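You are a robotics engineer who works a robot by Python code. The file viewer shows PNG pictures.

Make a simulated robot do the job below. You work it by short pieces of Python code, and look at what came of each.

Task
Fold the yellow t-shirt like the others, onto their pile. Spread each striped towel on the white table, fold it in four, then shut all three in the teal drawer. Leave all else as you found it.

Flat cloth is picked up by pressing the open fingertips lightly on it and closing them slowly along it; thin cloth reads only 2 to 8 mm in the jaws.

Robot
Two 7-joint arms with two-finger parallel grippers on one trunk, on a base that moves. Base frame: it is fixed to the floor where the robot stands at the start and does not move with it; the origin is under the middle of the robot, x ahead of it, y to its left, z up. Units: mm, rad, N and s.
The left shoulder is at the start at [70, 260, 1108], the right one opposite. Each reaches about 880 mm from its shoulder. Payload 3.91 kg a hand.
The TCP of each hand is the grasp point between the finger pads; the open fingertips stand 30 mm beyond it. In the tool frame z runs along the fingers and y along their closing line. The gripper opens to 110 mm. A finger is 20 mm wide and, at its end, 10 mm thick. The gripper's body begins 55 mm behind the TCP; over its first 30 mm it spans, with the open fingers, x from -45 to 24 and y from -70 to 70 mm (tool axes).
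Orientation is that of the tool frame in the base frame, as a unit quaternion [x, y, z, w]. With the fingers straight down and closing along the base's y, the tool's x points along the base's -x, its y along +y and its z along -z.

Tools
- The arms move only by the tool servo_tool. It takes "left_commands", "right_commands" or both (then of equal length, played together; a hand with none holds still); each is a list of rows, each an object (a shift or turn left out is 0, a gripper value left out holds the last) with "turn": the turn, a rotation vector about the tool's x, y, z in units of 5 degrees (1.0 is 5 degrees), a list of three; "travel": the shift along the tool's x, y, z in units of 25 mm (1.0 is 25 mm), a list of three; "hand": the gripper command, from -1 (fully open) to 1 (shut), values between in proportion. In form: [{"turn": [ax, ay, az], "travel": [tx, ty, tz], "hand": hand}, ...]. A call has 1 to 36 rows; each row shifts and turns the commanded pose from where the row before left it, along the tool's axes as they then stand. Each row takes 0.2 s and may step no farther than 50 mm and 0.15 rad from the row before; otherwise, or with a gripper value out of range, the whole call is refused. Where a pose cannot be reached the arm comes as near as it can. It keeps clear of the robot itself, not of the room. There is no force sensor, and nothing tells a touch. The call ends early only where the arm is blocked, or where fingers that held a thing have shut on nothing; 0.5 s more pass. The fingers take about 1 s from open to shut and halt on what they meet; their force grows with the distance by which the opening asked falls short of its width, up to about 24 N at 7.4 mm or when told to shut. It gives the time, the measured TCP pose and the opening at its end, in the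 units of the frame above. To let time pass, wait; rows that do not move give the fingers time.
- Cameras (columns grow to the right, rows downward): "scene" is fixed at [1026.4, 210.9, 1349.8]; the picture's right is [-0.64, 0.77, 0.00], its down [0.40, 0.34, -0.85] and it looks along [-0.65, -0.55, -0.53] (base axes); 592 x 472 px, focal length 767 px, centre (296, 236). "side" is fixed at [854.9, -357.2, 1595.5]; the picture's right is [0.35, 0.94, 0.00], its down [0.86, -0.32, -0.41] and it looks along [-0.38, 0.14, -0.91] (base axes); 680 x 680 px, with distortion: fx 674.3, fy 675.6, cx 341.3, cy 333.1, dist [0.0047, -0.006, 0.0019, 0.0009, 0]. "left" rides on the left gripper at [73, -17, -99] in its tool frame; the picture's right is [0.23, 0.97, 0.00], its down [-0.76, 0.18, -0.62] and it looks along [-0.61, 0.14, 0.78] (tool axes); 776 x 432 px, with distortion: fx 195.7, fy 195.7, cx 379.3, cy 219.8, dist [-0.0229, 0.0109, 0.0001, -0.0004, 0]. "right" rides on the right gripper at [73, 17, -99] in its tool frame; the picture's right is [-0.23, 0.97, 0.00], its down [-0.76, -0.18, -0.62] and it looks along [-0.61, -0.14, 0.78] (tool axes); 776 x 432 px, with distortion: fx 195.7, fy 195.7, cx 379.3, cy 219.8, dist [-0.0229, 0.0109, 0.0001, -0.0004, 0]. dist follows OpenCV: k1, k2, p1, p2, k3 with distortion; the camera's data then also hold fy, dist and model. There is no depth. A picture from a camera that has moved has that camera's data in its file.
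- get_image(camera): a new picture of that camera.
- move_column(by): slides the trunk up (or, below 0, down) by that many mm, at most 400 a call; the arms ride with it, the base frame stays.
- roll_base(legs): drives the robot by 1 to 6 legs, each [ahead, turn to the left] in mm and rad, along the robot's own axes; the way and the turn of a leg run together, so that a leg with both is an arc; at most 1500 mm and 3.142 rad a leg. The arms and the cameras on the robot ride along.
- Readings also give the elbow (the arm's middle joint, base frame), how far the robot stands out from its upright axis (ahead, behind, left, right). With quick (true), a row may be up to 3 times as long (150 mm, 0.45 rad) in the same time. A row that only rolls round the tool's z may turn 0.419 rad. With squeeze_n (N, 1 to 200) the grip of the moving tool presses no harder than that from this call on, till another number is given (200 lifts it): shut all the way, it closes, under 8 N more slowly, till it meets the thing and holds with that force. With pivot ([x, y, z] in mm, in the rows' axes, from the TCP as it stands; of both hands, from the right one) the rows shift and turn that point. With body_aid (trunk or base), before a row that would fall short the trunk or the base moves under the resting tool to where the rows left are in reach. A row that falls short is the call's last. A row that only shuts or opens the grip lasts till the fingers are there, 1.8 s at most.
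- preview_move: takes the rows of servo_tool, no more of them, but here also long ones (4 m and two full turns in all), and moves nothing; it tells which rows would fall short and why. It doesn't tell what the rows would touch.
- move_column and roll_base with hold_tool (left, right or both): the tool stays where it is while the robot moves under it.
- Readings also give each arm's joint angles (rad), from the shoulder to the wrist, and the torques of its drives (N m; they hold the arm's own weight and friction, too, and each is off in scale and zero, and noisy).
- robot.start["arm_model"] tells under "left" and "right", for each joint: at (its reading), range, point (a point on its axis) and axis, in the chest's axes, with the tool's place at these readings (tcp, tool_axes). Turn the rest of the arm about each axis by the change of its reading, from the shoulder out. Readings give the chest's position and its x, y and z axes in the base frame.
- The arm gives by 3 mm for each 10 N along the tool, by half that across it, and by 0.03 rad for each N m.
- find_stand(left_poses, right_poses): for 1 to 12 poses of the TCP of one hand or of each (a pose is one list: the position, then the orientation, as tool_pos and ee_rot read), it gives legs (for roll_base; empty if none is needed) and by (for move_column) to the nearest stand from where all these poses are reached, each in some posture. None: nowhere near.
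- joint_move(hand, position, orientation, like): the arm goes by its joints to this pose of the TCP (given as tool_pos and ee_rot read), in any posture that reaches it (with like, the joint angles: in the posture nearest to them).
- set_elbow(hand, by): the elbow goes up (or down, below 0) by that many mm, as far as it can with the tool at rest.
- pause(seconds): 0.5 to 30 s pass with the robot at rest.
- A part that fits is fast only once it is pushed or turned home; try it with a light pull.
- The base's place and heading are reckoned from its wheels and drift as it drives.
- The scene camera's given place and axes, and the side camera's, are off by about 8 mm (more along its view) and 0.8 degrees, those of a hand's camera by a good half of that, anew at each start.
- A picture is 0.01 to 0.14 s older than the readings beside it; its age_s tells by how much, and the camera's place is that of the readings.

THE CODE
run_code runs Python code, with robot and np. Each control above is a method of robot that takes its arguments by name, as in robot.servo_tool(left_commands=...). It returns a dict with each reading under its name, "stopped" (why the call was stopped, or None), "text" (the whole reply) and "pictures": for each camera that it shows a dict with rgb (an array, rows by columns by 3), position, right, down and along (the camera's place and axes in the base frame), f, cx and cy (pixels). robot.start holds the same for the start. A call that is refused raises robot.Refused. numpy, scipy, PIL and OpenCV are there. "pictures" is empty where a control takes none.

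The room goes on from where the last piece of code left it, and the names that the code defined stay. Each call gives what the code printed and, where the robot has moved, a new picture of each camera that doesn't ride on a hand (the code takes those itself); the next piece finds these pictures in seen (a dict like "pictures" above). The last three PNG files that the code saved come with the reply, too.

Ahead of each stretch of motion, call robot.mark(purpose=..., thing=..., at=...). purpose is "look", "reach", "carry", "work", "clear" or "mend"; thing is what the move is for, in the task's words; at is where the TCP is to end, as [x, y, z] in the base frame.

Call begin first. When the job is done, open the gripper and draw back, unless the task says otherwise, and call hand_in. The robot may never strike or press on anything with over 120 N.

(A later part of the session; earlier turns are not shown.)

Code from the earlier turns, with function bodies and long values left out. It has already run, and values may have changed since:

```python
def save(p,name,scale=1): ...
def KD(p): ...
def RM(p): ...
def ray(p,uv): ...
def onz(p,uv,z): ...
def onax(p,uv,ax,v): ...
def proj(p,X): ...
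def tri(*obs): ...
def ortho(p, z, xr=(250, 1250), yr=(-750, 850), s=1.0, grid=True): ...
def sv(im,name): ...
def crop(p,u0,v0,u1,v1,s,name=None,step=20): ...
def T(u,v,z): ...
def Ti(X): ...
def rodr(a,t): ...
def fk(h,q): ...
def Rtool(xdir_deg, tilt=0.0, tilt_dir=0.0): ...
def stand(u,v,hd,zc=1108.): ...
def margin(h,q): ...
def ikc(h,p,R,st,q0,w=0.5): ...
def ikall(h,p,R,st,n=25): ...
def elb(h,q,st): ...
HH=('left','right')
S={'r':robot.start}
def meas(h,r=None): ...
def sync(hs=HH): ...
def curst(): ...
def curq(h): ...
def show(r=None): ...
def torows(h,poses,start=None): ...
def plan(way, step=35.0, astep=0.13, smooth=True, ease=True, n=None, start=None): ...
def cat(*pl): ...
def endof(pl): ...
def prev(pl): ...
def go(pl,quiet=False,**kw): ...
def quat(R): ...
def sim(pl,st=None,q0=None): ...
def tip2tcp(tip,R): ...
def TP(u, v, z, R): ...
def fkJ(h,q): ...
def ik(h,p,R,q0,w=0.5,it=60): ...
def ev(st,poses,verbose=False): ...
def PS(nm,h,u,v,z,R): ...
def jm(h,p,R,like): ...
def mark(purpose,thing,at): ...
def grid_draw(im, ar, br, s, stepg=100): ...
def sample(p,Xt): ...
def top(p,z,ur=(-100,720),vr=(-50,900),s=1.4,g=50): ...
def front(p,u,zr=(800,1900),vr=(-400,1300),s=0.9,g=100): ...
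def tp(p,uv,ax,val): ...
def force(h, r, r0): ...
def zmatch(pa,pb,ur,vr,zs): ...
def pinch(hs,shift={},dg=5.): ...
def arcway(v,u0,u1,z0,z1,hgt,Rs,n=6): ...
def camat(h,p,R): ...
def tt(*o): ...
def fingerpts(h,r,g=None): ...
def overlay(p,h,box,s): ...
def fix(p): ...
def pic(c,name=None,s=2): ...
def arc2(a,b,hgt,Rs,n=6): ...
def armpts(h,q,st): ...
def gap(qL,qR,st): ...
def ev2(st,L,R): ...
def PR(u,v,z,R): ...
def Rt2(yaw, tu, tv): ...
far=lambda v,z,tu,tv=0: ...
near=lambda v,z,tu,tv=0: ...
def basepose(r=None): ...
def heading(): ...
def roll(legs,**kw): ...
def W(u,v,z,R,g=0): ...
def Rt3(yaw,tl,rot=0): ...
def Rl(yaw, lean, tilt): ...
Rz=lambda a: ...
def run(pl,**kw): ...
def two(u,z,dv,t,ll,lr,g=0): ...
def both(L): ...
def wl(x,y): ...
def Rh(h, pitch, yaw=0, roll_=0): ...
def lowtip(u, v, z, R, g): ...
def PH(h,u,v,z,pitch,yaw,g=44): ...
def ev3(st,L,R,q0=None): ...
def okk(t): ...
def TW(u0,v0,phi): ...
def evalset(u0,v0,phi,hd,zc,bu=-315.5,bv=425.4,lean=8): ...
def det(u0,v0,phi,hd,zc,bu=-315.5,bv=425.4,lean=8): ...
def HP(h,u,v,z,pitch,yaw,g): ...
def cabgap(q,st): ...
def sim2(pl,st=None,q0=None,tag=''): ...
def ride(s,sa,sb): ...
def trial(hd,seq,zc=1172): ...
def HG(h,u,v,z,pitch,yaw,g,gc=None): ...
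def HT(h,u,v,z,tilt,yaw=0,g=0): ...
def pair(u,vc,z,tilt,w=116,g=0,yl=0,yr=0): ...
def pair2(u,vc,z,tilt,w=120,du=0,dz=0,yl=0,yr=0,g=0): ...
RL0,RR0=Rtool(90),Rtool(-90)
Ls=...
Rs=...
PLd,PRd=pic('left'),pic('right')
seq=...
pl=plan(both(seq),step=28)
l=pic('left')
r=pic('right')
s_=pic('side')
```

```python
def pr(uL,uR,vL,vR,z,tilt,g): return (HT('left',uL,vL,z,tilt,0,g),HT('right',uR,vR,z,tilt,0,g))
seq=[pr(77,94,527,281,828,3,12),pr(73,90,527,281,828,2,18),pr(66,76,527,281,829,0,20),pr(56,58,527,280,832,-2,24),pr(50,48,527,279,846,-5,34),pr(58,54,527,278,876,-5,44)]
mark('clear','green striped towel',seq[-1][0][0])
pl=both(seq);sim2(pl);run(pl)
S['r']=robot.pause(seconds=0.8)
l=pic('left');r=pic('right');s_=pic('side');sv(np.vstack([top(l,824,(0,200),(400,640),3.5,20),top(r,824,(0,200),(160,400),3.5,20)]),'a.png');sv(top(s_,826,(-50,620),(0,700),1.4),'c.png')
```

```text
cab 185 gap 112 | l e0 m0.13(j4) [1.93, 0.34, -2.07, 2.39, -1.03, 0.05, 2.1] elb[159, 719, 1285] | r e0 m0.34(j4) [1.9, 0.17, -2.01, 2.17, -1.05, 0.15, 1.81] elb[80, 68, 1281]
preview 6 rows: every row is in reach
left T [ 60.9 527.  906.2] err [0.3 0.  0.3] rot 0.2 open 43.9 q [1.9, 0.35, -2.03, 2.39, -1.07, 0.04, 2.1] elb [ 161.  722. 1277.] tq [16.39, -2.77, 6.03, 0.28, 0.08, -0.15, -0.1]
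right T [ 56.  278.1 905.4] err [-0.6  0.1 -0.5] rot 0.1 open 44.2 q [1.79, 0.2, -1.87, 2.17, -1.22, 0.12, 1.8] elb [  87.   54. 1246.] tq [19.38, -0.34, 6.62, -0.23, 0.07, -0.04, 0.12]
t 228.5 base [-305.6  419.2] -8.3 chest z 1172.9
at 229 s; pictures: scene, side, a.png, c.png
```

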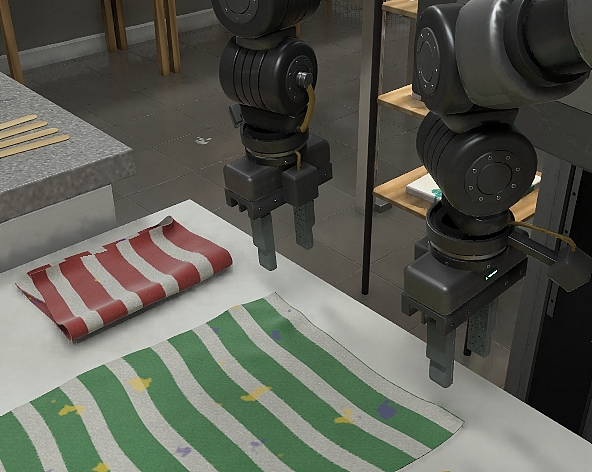

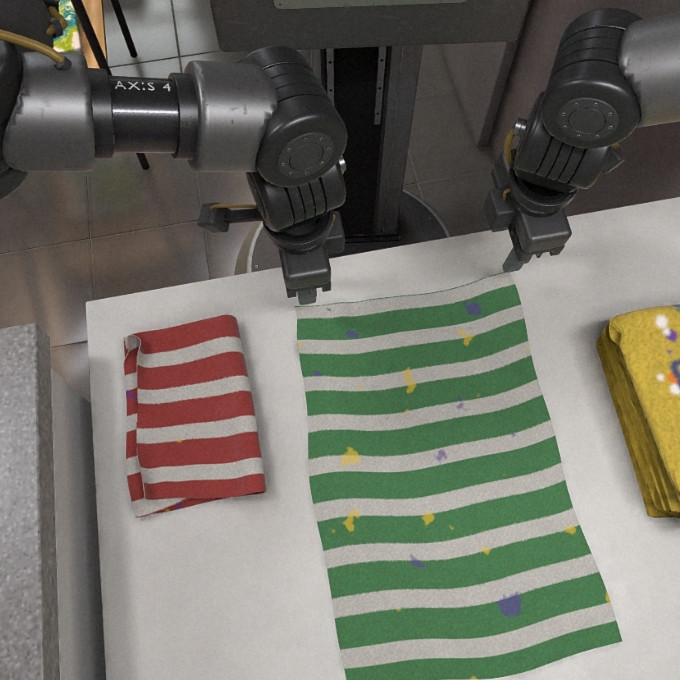

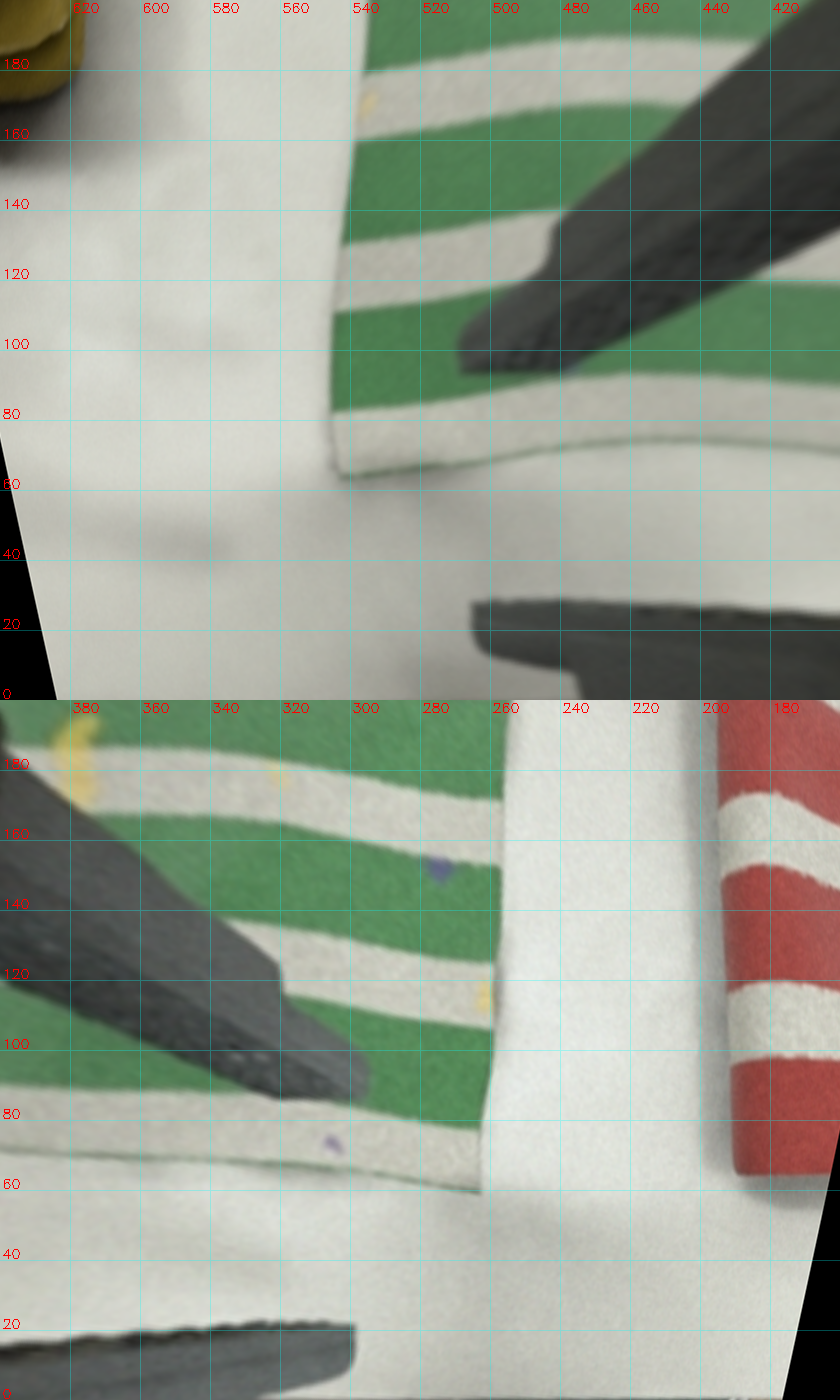

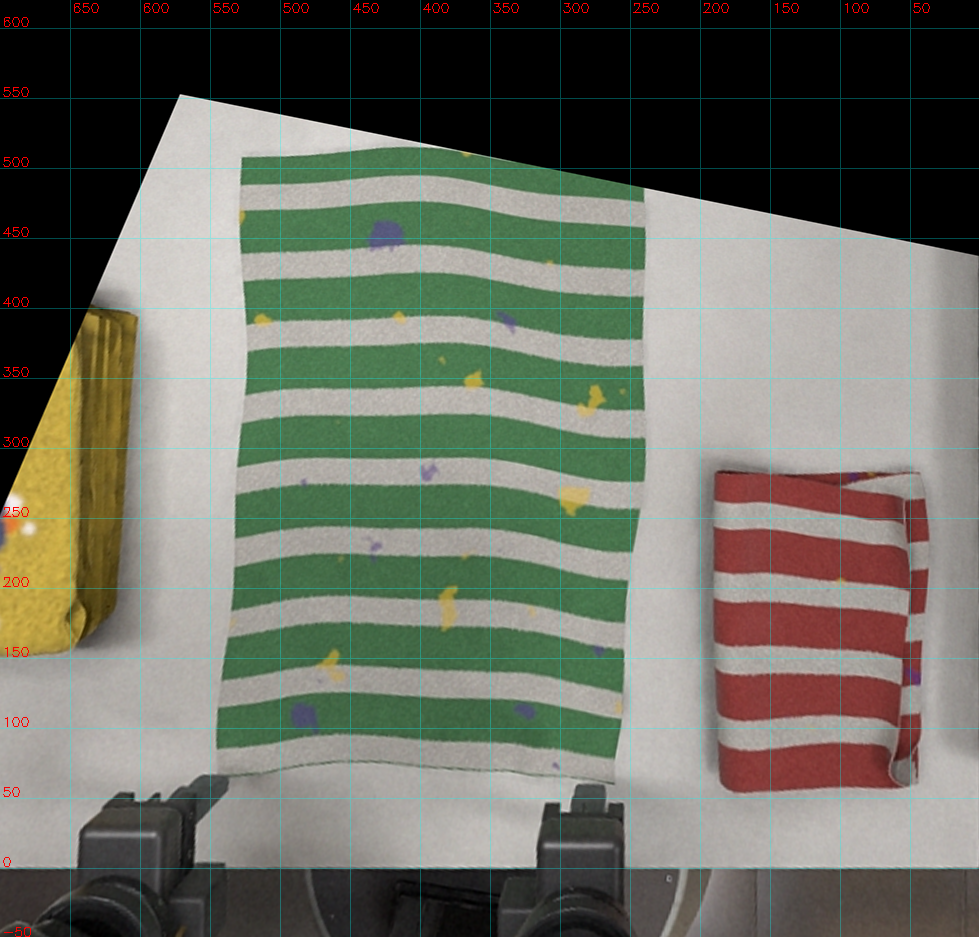

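```python
RLt,RRt=Rtool(90,2.5,0),Rtool(-90,2.5,0)
L=[W(81,528,836,RLt,42),W(81,528,819.7,RLt,42)];R_=[W(77,278,836,RRt,42),W(77,278,819.7,RRt,42)]
mark('reach','green striped towel',L[-1][0])
pl=plan({'left':L,'right':R_},step=18);sim2(pl);run(pl)
l1=pic('left');r1=pic('right')
pl=pinch(HH,{'left':(20,0,-1.5),'right':(20,0,-1.5)},dg=4.5);go(pl)
l=pic('left');r=pic('right')
sv(np.vstack([np.hstack([crop(l1,320,130,450,240,4.5),crop(r1,320,130,450,240,4.5)]),np.hstack([crop(l,320,130,450,240,4.5),crop(r,320,130,450,240,4.5)])]),'a.png');crop(pic('scene'),200,240,520,470,3.3,'c.png')
```

```text
cab 185 gap 116 | l e0 m0.14(j4) [1.79, 0.28, -2.16, 2.34, -1.06, -0.23, 2.08] elb[174, 698, 1237] | r e0 m0.35(j4) [1.79, 0.12, -2.11, 2.13, -1.03, -0.12, 1.79] elb[94, 82, 1239]
preview 5 rows: every row is in reach
left T [ 79.5 527.3 851.2] err [-0.2 -0.7  1.5] rot 0.2 open 43.7 q [1.77, 0.3, -2.11, 2.34, -1.11, -0.22, 2.09] elb [ 175.  702. 1229.] tq [15.57, -1.76, 5.71, 0.55, 0.1, -0.13, -0.14]
right T [ 75.  277.7 851.3] err [-0.7 -0.3  1.6] rot 0.1 open 40.9 q [1.69, 0.17, -1.96, 2.13, -1.2, -0.13, 1.77] elb [  94.   64. 1207.] tq [16.99, -0.56, 4.86, 0.35, 0.44, -0.12, 0.08]
t 230.8 base [-305.6  419.2] -8.3 chest z 1172.5
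left T [ 96.7 527.4 851.2] err [-1.  -0.6  2.9] rot 0.1 open 5.1 q [1.77, 0.33, -2.11, 2.28, -1.11, -0.19, 2.01] elb [ 174.  713. 1228.] tq [15.76, -1.64, 4.9, 0.59, -0.39, -0.35, -0.1]
right T [ 91.7 278.8 851.3] err [-2.   0.8  3. ] rot 0.2 open 4.8 q [1.69, 0.18, -1.96, 2.07, -1.2, -0.11, 1.71] elb [  94.   63. 1206.] tq [18.24, 0.38, 3.98, -0.46, -0.45, -0.42, 0.16]
t 232.9 base [-305.6  419.2] -8.3 chest z 1172.4
at 233 s; pictures: scene, side, a.png, c.png
```

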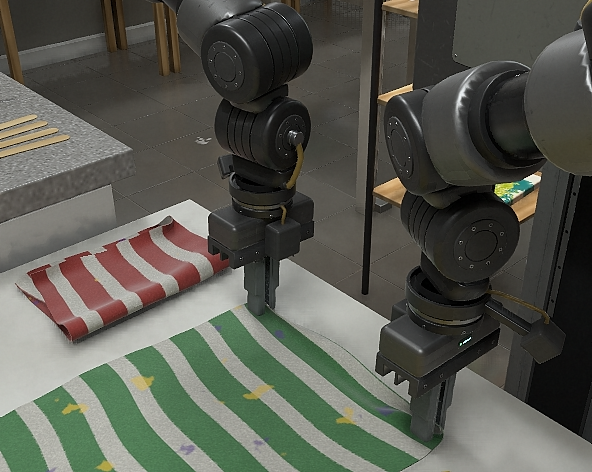

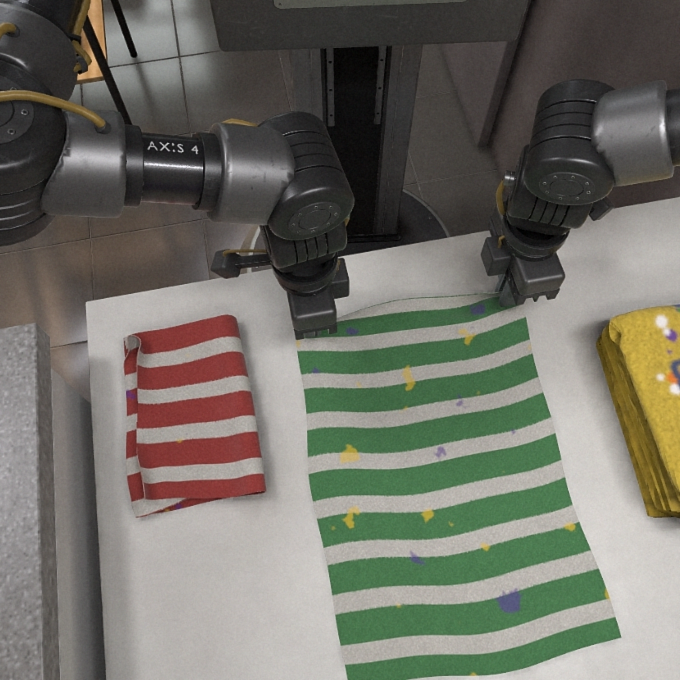

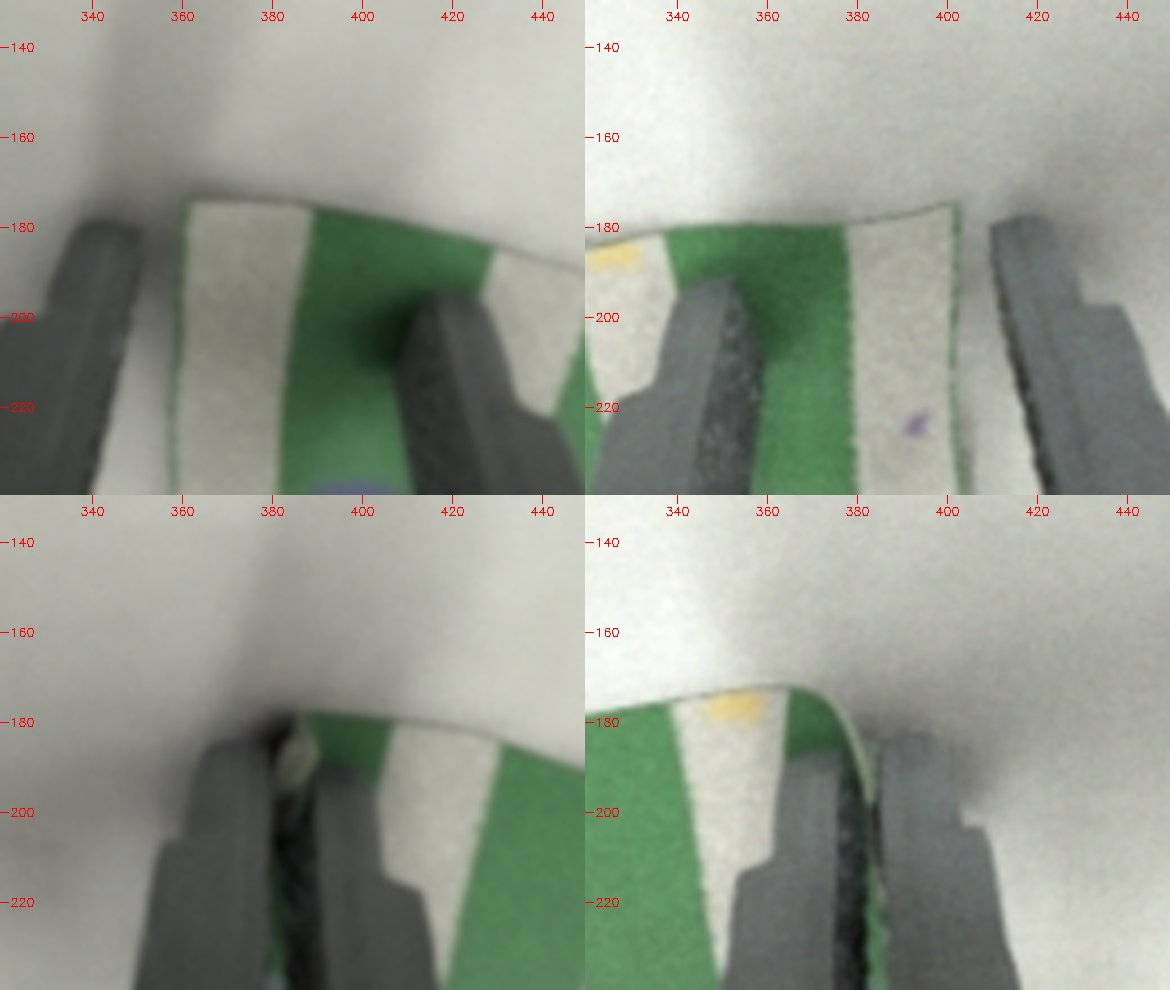

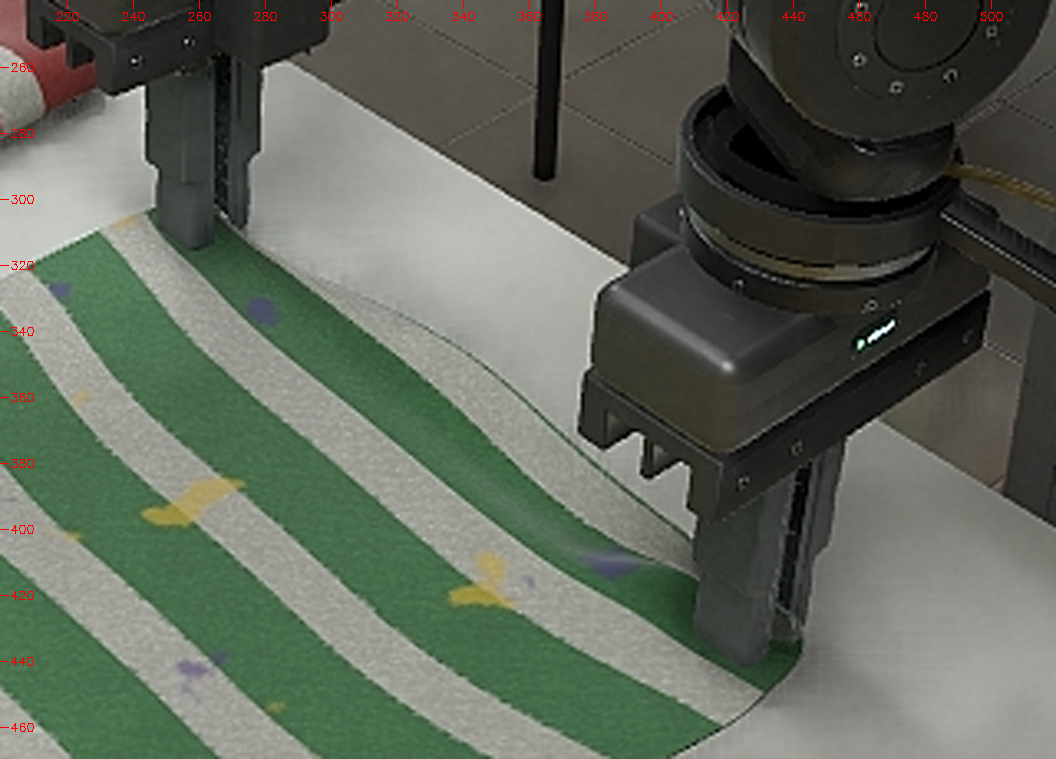

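```python
seq=[(W(94,531,850,RLt),W(91,281,850,RRt)),(W(80,548,950,RL0),W(80,298,950,RR0)),(W(72,548,1082,RL0),W(72,298,1082,RR0))]
mark('work','green striped towel',seq[-1][0][0])
pl=plan(both(seq),step=28);sim2(pl);run(pl)
l=pic('left');r=pic('right');s_=pic('side')
sv(np.hstack([top(l,824,(50,400),(220,620),1.6,50),top(r,824,(50,400),(180,580),1.6,50)]),'a.png');sv(np.hstack([crop(l,330,140,470,260,4),crop(r,310,140,450,260,4)]),'b.png');crop(pic('scene'),200,40,540,300,3.3,'c.png')
```

```text
cab 103 gap 120 | l e0 m0.07(j4) [2.48, 0.5, -1.92, 2.37, -1.06, 0.62, 2.04] elb[41, 790, 1439] | r e0 m0.36(j4) [2.38, 0.2, -1.85, 2.09, -1.06, 0.63, 1.8] elb[-16, 70, 1439]
preview 11 rows: every row is in reach
left T [  71.6  547.2 1112.7] err [-0.4 -0.8  0.7] rot 0.3 open 4.4 q [2.42, 0.51, -1.82, 2.38, -1.14, 0.63, 2.05] elb [  54.  794. 1425.] tq [11.76, -4.3, 5.98, -3.05, -0.2, -0.1, -0.1]
right T [  70.9  298.5 1111.8] err [-1.1  0.5 -0.2] rot 0.2 open 2.8 q [2.3, 0.22, -1.74, 2.09, -1.18, 0.61, 1.79] elb [  -1.   63. 1420.] tq [16.65, 1.63, 5.21, -3.83, -0.26, -0.22, 0.13]
t 235.6 base [-305.6  419.2] -8.3 chest z 1172.1
at 236 s; pictures: scene, side, a.png, b.png, c.png
```

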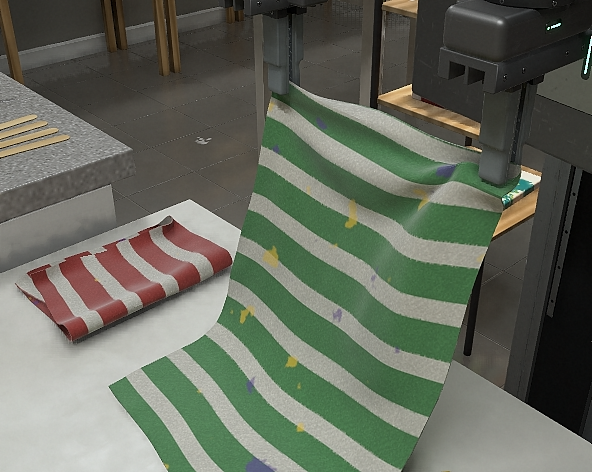

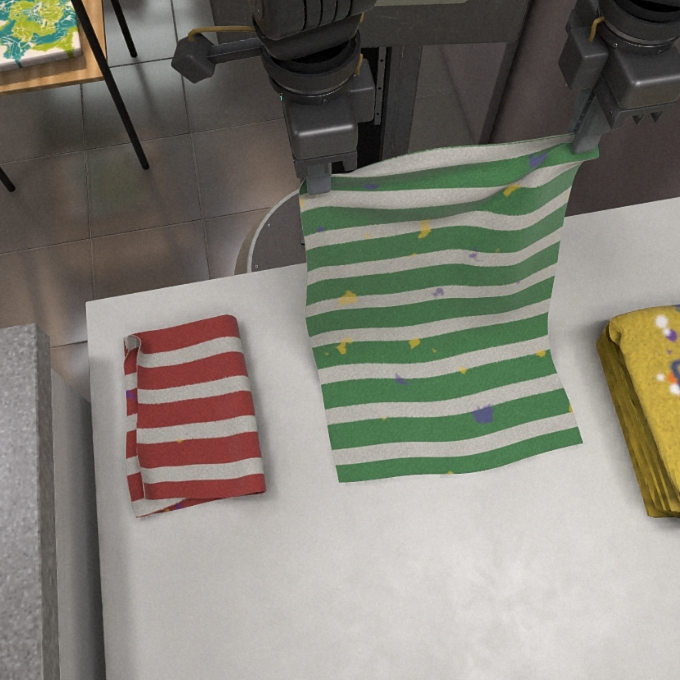

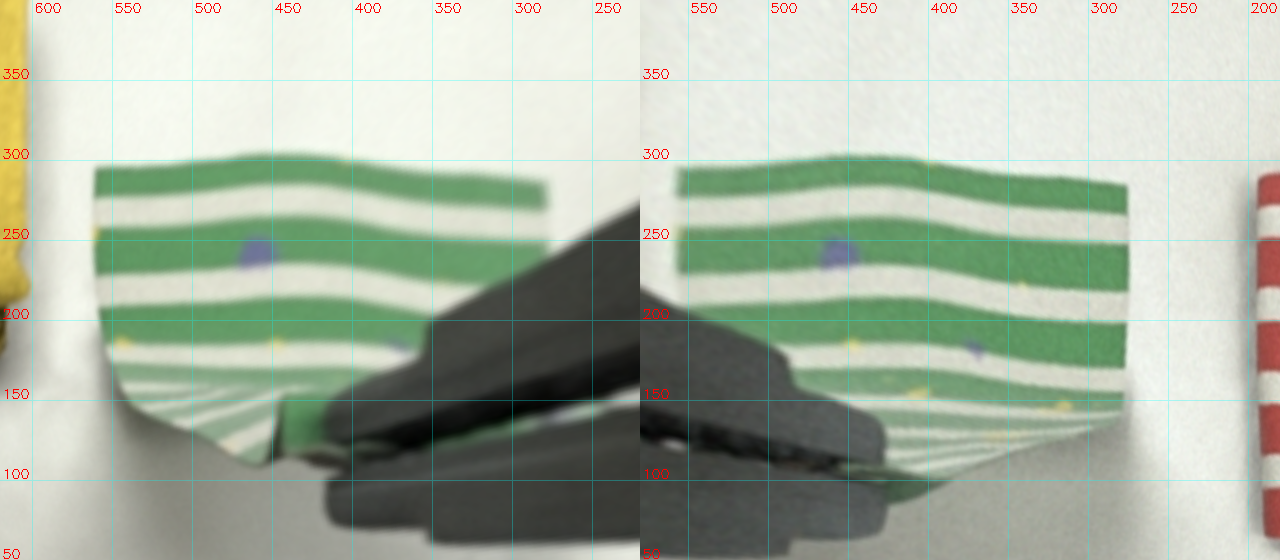

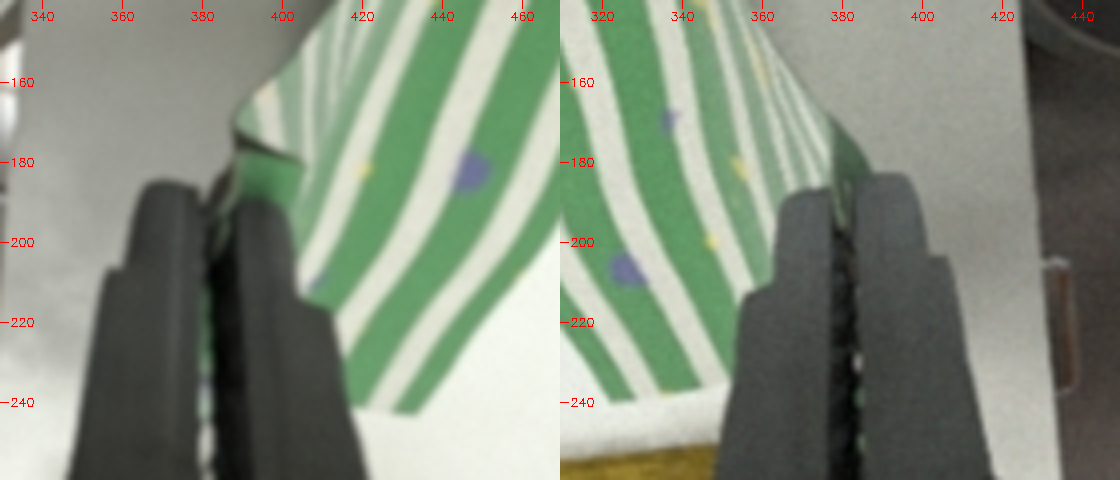

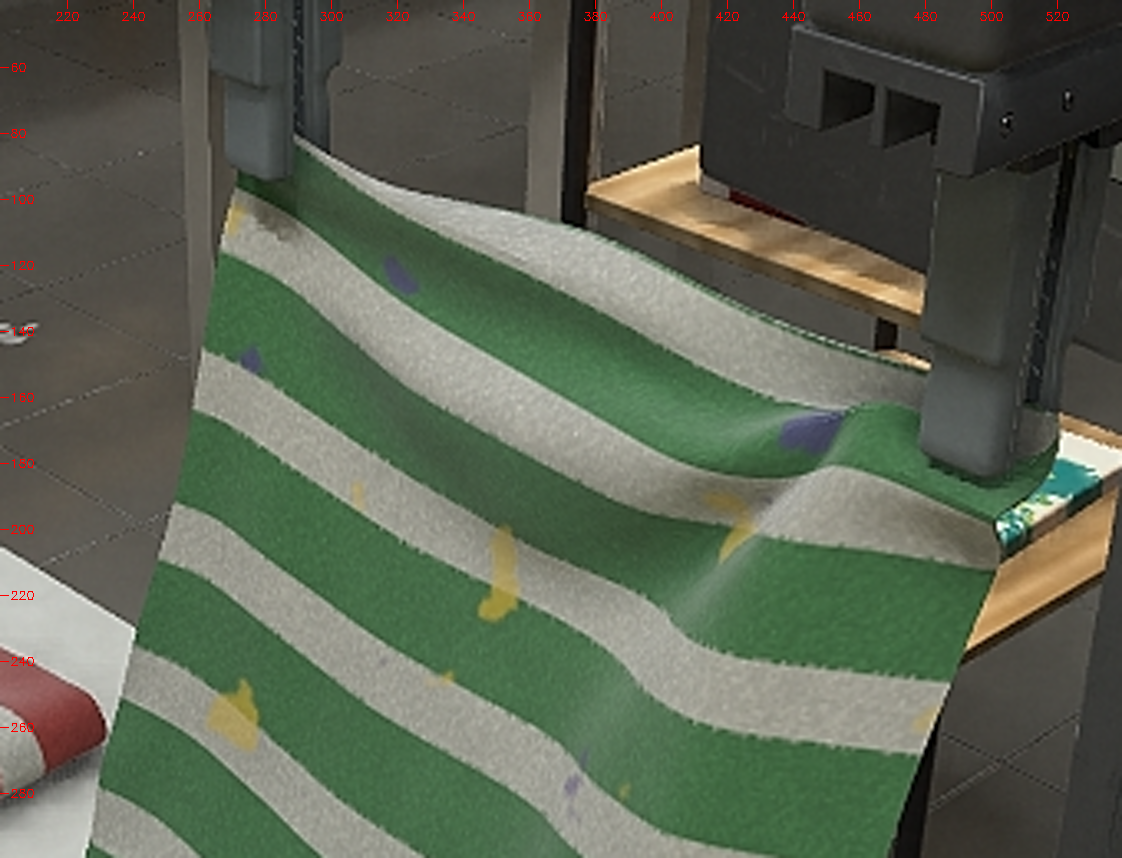

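```python
seq=[(W(82,544,1021,RL0),W(72,294,1008,RR0)),(W(90,543,1002,RL0),W(79,293,988,RR0)),(W(153,542,947,RL0),W(137,292,938,RR0)),(W(222,541,877,RL0),W(201,291,874,RR0)),(W(255,541,840,RL0),W(231,291,840,RR0))]
mark('work','green striped towel',seq[-1][0][0])
pl=plan(both(seq),step=26);sim2(pl);run(pl)
l=pic('left');r=pic('right');s_=pic('side');sc=pic('scene')
sv(np.hstack([top(l,826,(0,350),(420,620),2.6,20),top(r,826,(0,350),(200,400),2.6,20)]),'a.png');sv(top(s_,828,(-20,400),(180,620),2),'c.png');crop(sc,60,220,480,472,2.6,'b.png')
```

```text
cab 108 gap 121 | l e0 m0.11(j4) [1.83, 0.37, -2.17, 1.71, -1.04, 0.17, 1.45] elb[168, 732, 1247] | r e0 m0.35(j4) [1.81, 0.01, -2.16, 1.47, -1.01, 0.29, 1.33] elb[99, 122, 1244]
preview 14 rows: every row is in reach
left T [255.1 540.9 870.1] err [ 0.1 -0.1  0.1] rot 0.1 open 4.4 q [1.82, 0.38, -2.17, 1.71, -1.04, 0.17, 1.45] elb [ 168.  732. 1246.] tq [20.46, -0.76, 5.86, -1.22, -0.69, -0.35, -0.08]
right T [230.3 291.  869.3] err [-0.7 -0.  -0.7] rot 0.1 open 2.8 q [1.78, 0.03, -2.12, 1.47, -1.05, 0.26, 1.31] elb [  99.  117. 1237.] tq [23.99, 1.74, 4.57, -1.93, -0.63, -0.28, 0.13]
t 239.4 base [-305.6  419.2] -8.3 chest z 1172.7
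at 240 s; pictures: scene, side, a.png, c.png, b.png
```

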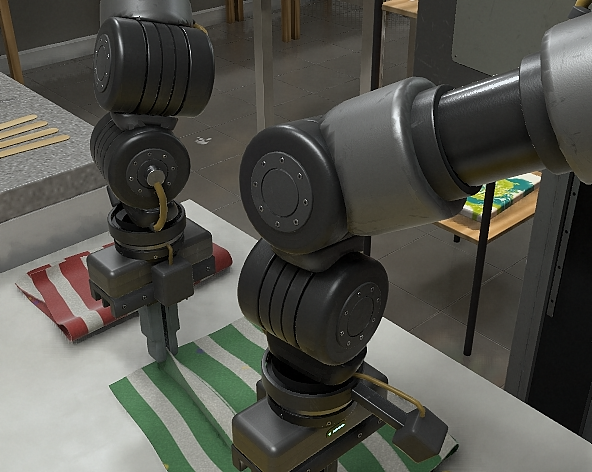

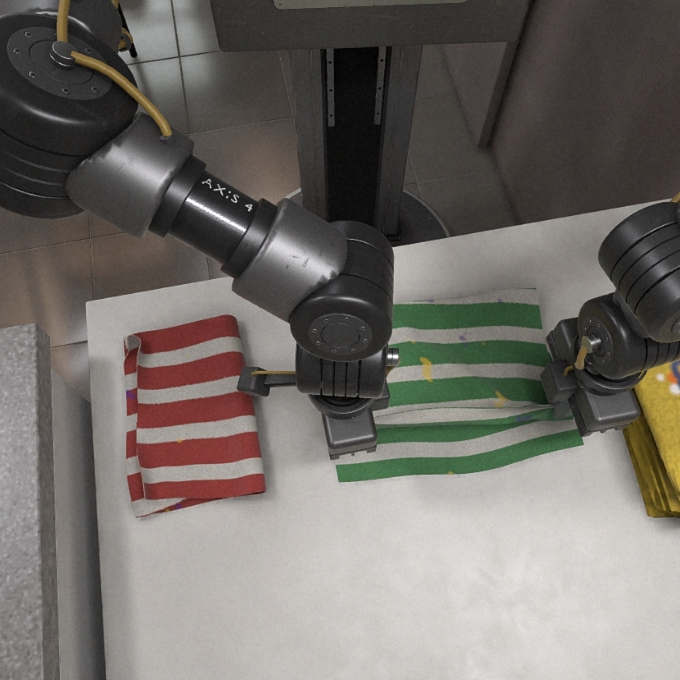

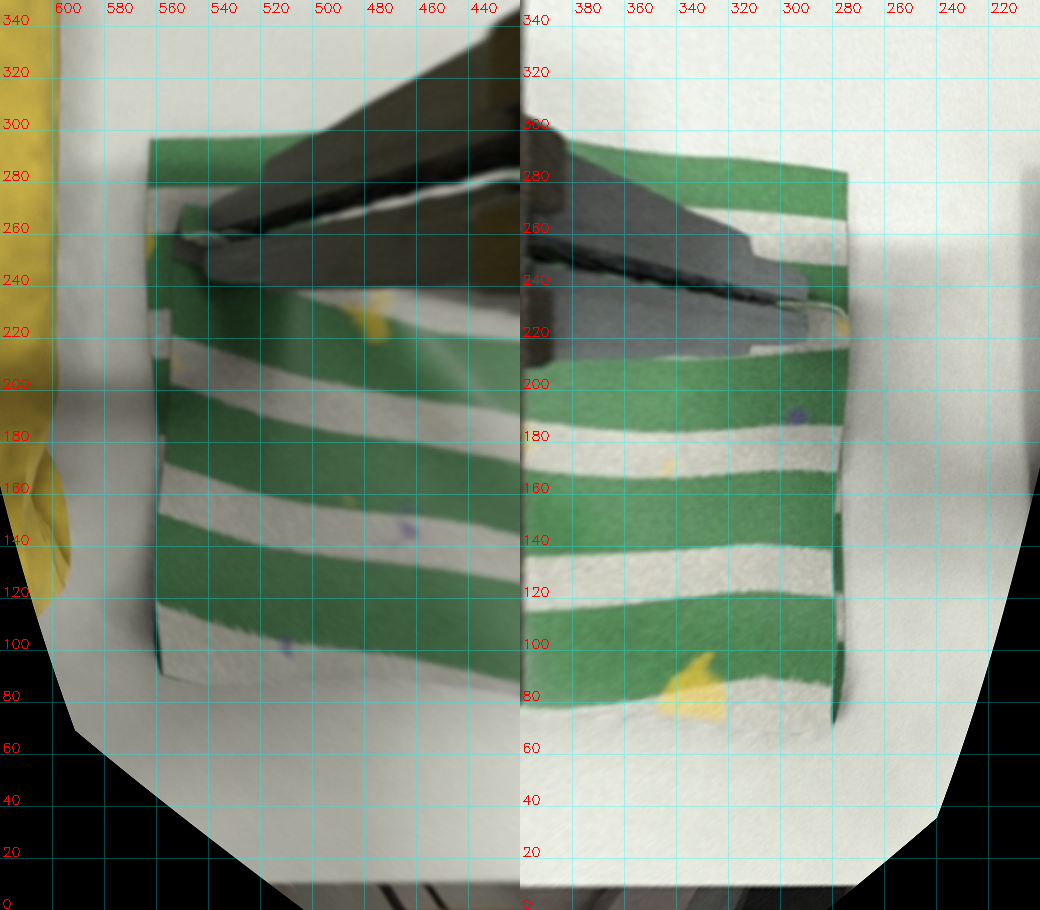

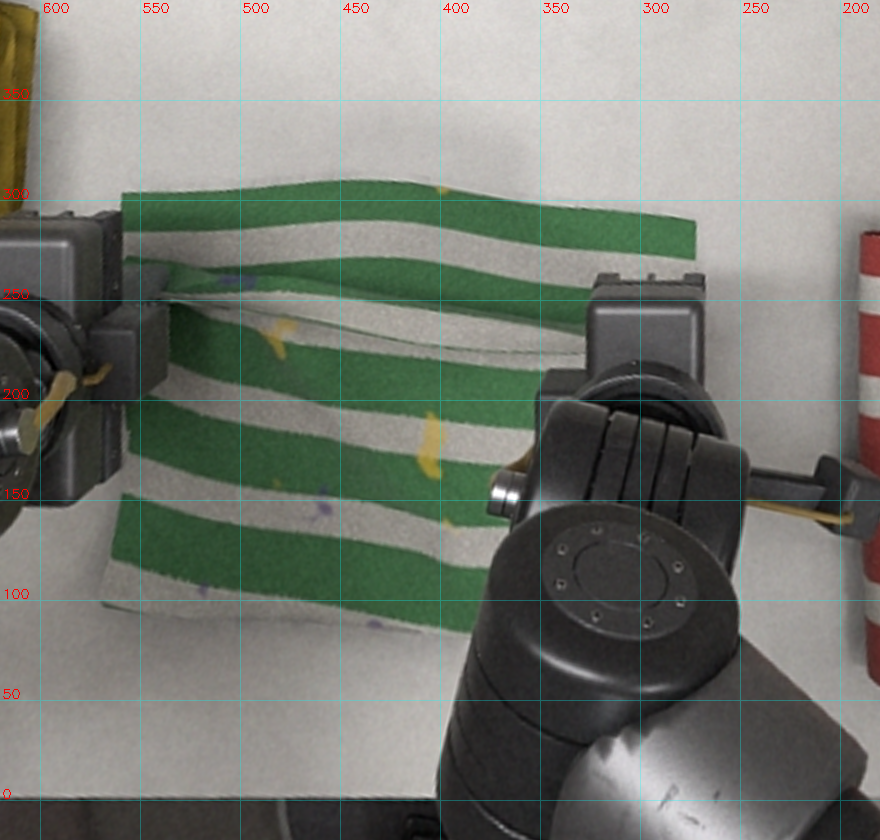

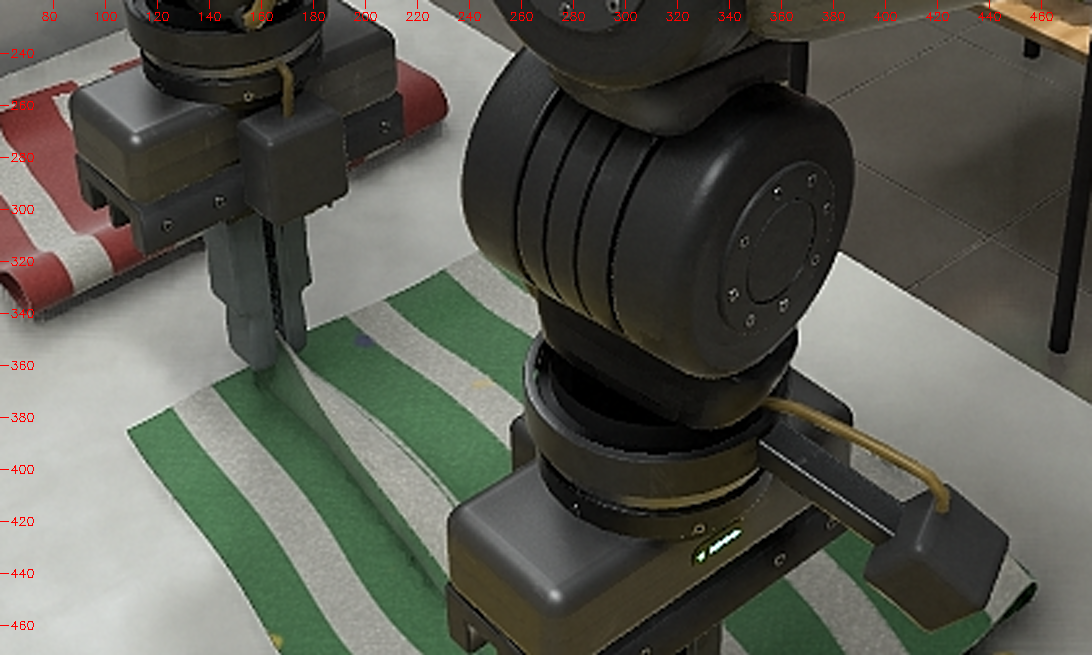

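```python
Ls=[W(256,543,836,RL0),W(257,544,834,RL0),W(261,544,834,RL0,14),W(268,544,834,RL0,28),W(271,544,834,RL0,30),W(285,544,834,RL0,30),W(302,544,835,RL0,30),W(318,544,839,RL0,30),W(322,540,856,RL0,30),W(310,520,890,Rtool(84),34)]
Rs=[W(235,291,836,RR0),W(239,291,834,RR0),W(243,291,834,RR0,14),W(250,291,834,RR0,28),W(253,291,834,RR0,30),W(267,291,834,RR0,30),W(284,291,834,RR0,30),W(299,291,838,RR0,30),W(301,291,856,RR0,30),W(280,288,890,Rtool(-84),34)]
pl={'left':Ls,'right':Rs};sim2(pl);assert prev(pl)
mark('work','green striped towel',Ls[1][0]);go({h:v[:2] for h,v in pl.items()},quiet=True)
mark('clear','green striped towel',Ls[-1][0]);go({h:v[2:] for h,v in pl.items()})
l=pic('left');r=pic('right');s_=pic('side');sc=pic('scene')
sv(np.hstack([top(l,826,(0,350),(420,620),2.6,20),top(r,826,(0,350),(200,400),2.6,20)]),'a.png');sv(top(s_,828,(-20,400),(180,620),2),'c.png');crop(sc,60,220,480,472,2.6,'b.png')
```

```text
cab 177 gap 90 | l e0 m0.37(j5) [1.89, 0.27, -2.17, 1.45, -1.1, 0.36, 1.21] elb[167, 696, 1271] | r e0 m0.30(j2) [1.85, -0.04, -2.15, 1.23, -1.1, 0.46, 1.05] elb[97, 144, 1261]
preview 10 rows: every row is in reach
left T [309.6 519.8 920.2] err [-0.4 -0.2  0.2] rot 0.2 open 34.5 q [1.87, 0.28, -2.14, 1.44, -1.13, 0.35, 1.19] elb [ 167.  697. 1266.] tq [22.05, -1.52, 7.0, -2.12, -0.04, -0.09, 0.0]
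right T [279.8 287.7 919. ] err [-0.2 -0.3 -1. ] rot 0.2 open 33.6 q [1.85, -0.04, -2.14, 1.22, -1.11, 0.46, 1.04] elb [  96.  143. 1258.] tq [24.72, 1.39, 4.71, -3.13, 0.01, -0.25, 0.13]
t 243.6 base [-305.6  419.2] -8.3 chest z 1171.6
at 244 s; pictures: scene, side, a.png, c.png, b.png
```

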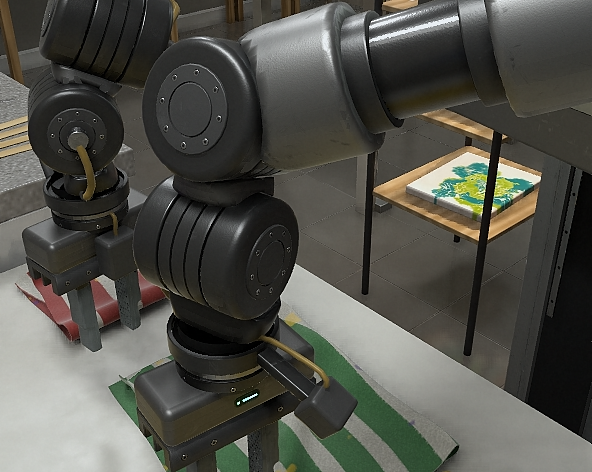

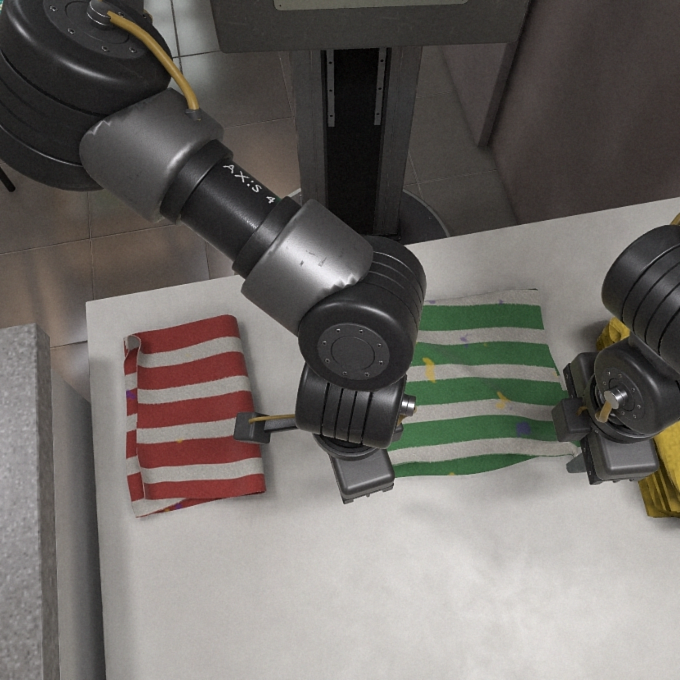

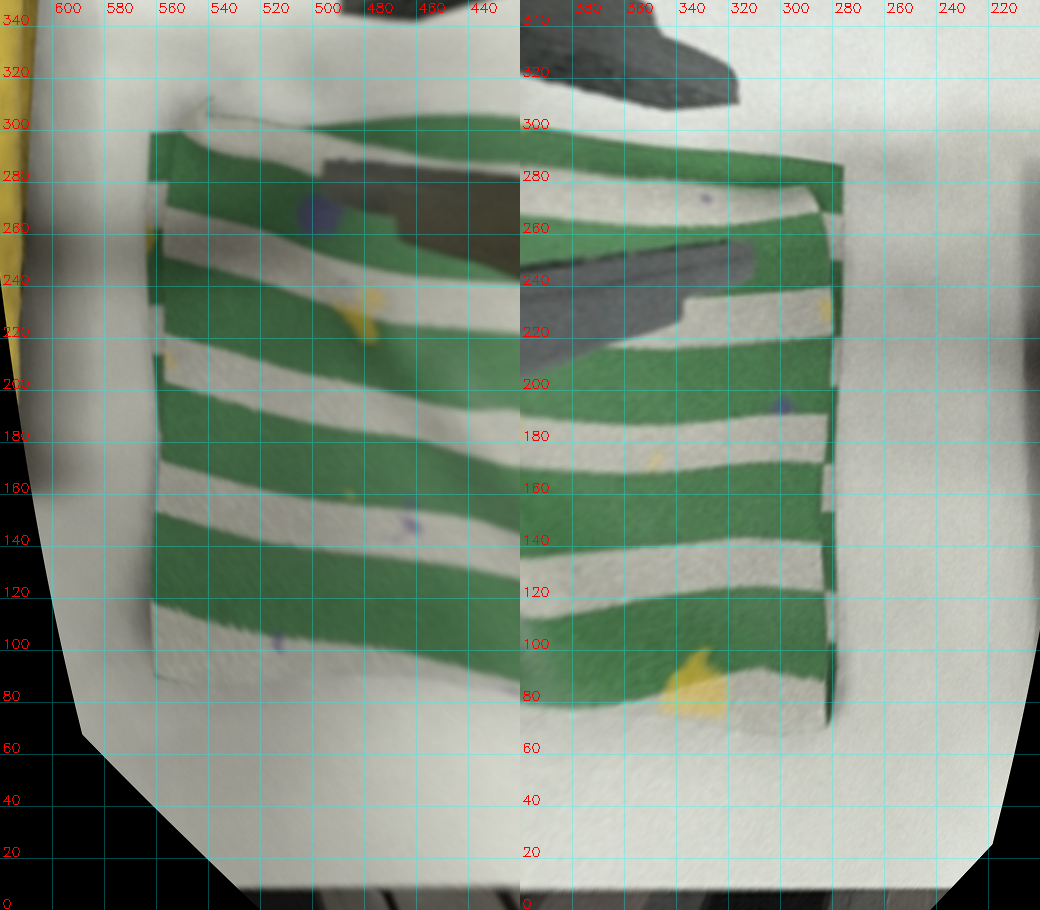

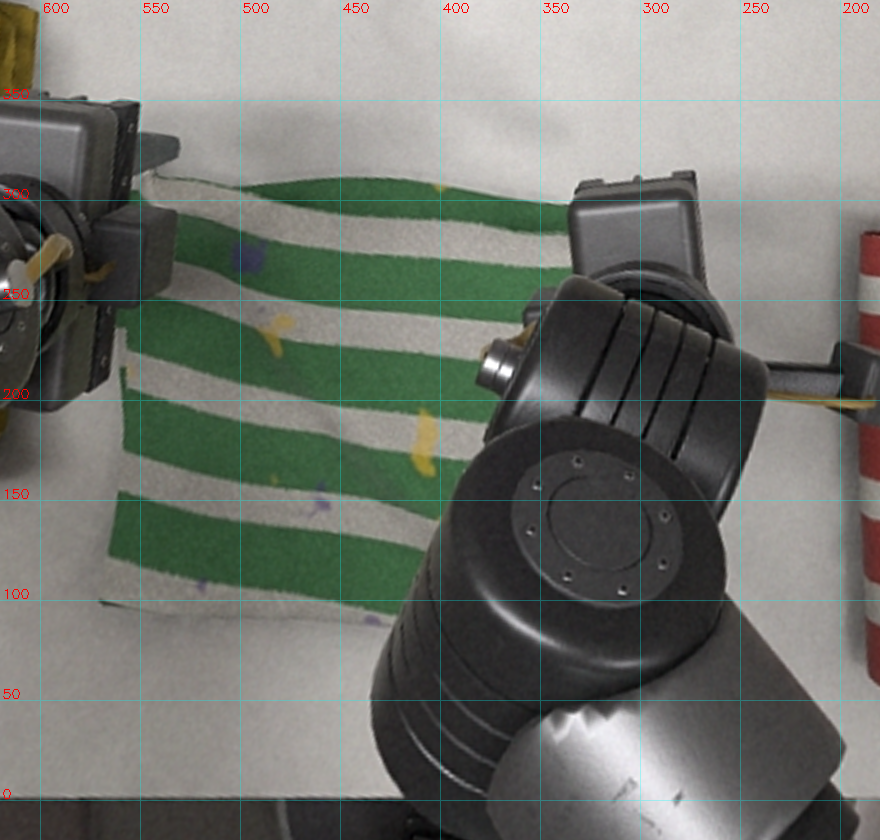

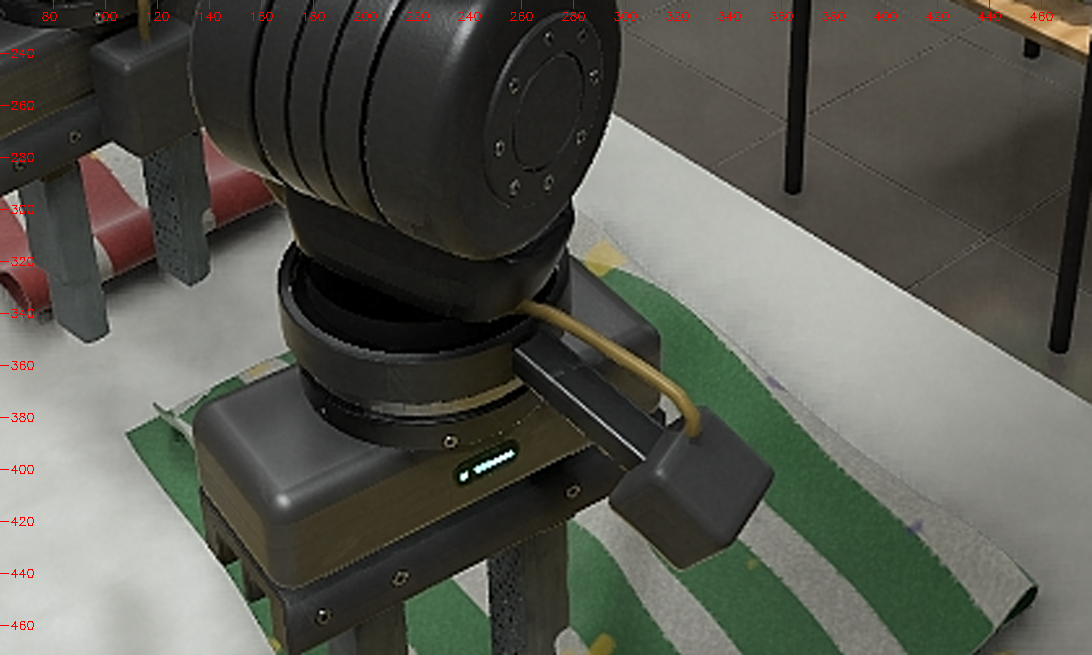

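```python
RF=Rt2(0,0,2.5);RN=Rt2(0,9,2.5)
seq=[(W(295,450,900,Rtool(50),40),W(170,280,900,Rt2(-48,5,0),40)),(W(268,330,880,Rt2(8,0,2),44),W(98,292,875,Rt2(-6,9,2),44)),(W(264,294,848,RF,44),W(93,296,848,RN,44))]
pl=plan(both(seq),step=35);sim2(pl)
mark('reach','green striped towel',seq[-1][0][0]);run(pl)
l=pic('left');r=pic('right')
sv(np.hstack([top(l,826,(40,320),(220,380),3.2,20),top(r,826,(40,320),(220,380),3.2,20)]),'a.png')
```

```text
cab 203 gap 37 | l e0 m0.06(j2) [1.74, -0.34, -2.21, 0.91, -1.13, 0.53, -0.12] elb[123, 473, 1212] | r e0 m0.31(j4) [1.92, 0.07, -2.16, 2.19, -0.92, -0.18, 0.29] elb[86, 102, 1285]
preview 13 rows: every row is in reach
left T [264.1 292.5 878.4] err [ 0.1 -0.2  0.4] rot 0.3 open 42.6 q [1.75, -0.33, -2.22, 0.92, -1.12, 0.55, -0.11] elb [ 123.  473. 1213.] tq [21.52, 0.19, 4.82, -3.24, -0.08, -0.25, -0.06]
right T [ 88.  294.7 878.4] err [-0.3  0.  -0.8] rot 0.3 open 42.6 q [1.9, 0.08, -2.13, 2.19, -0.96, -0.17, 0.29] elb [  86.   96. 1278.] tq [18.61, 0.31, 5.37, -0.54, 0.0, -0.41, 0.2]
t 246.7 base [-305.6  419.2] -8.3 chest z 1168.7
at 247 s; pictures: scene, side, a.png
```

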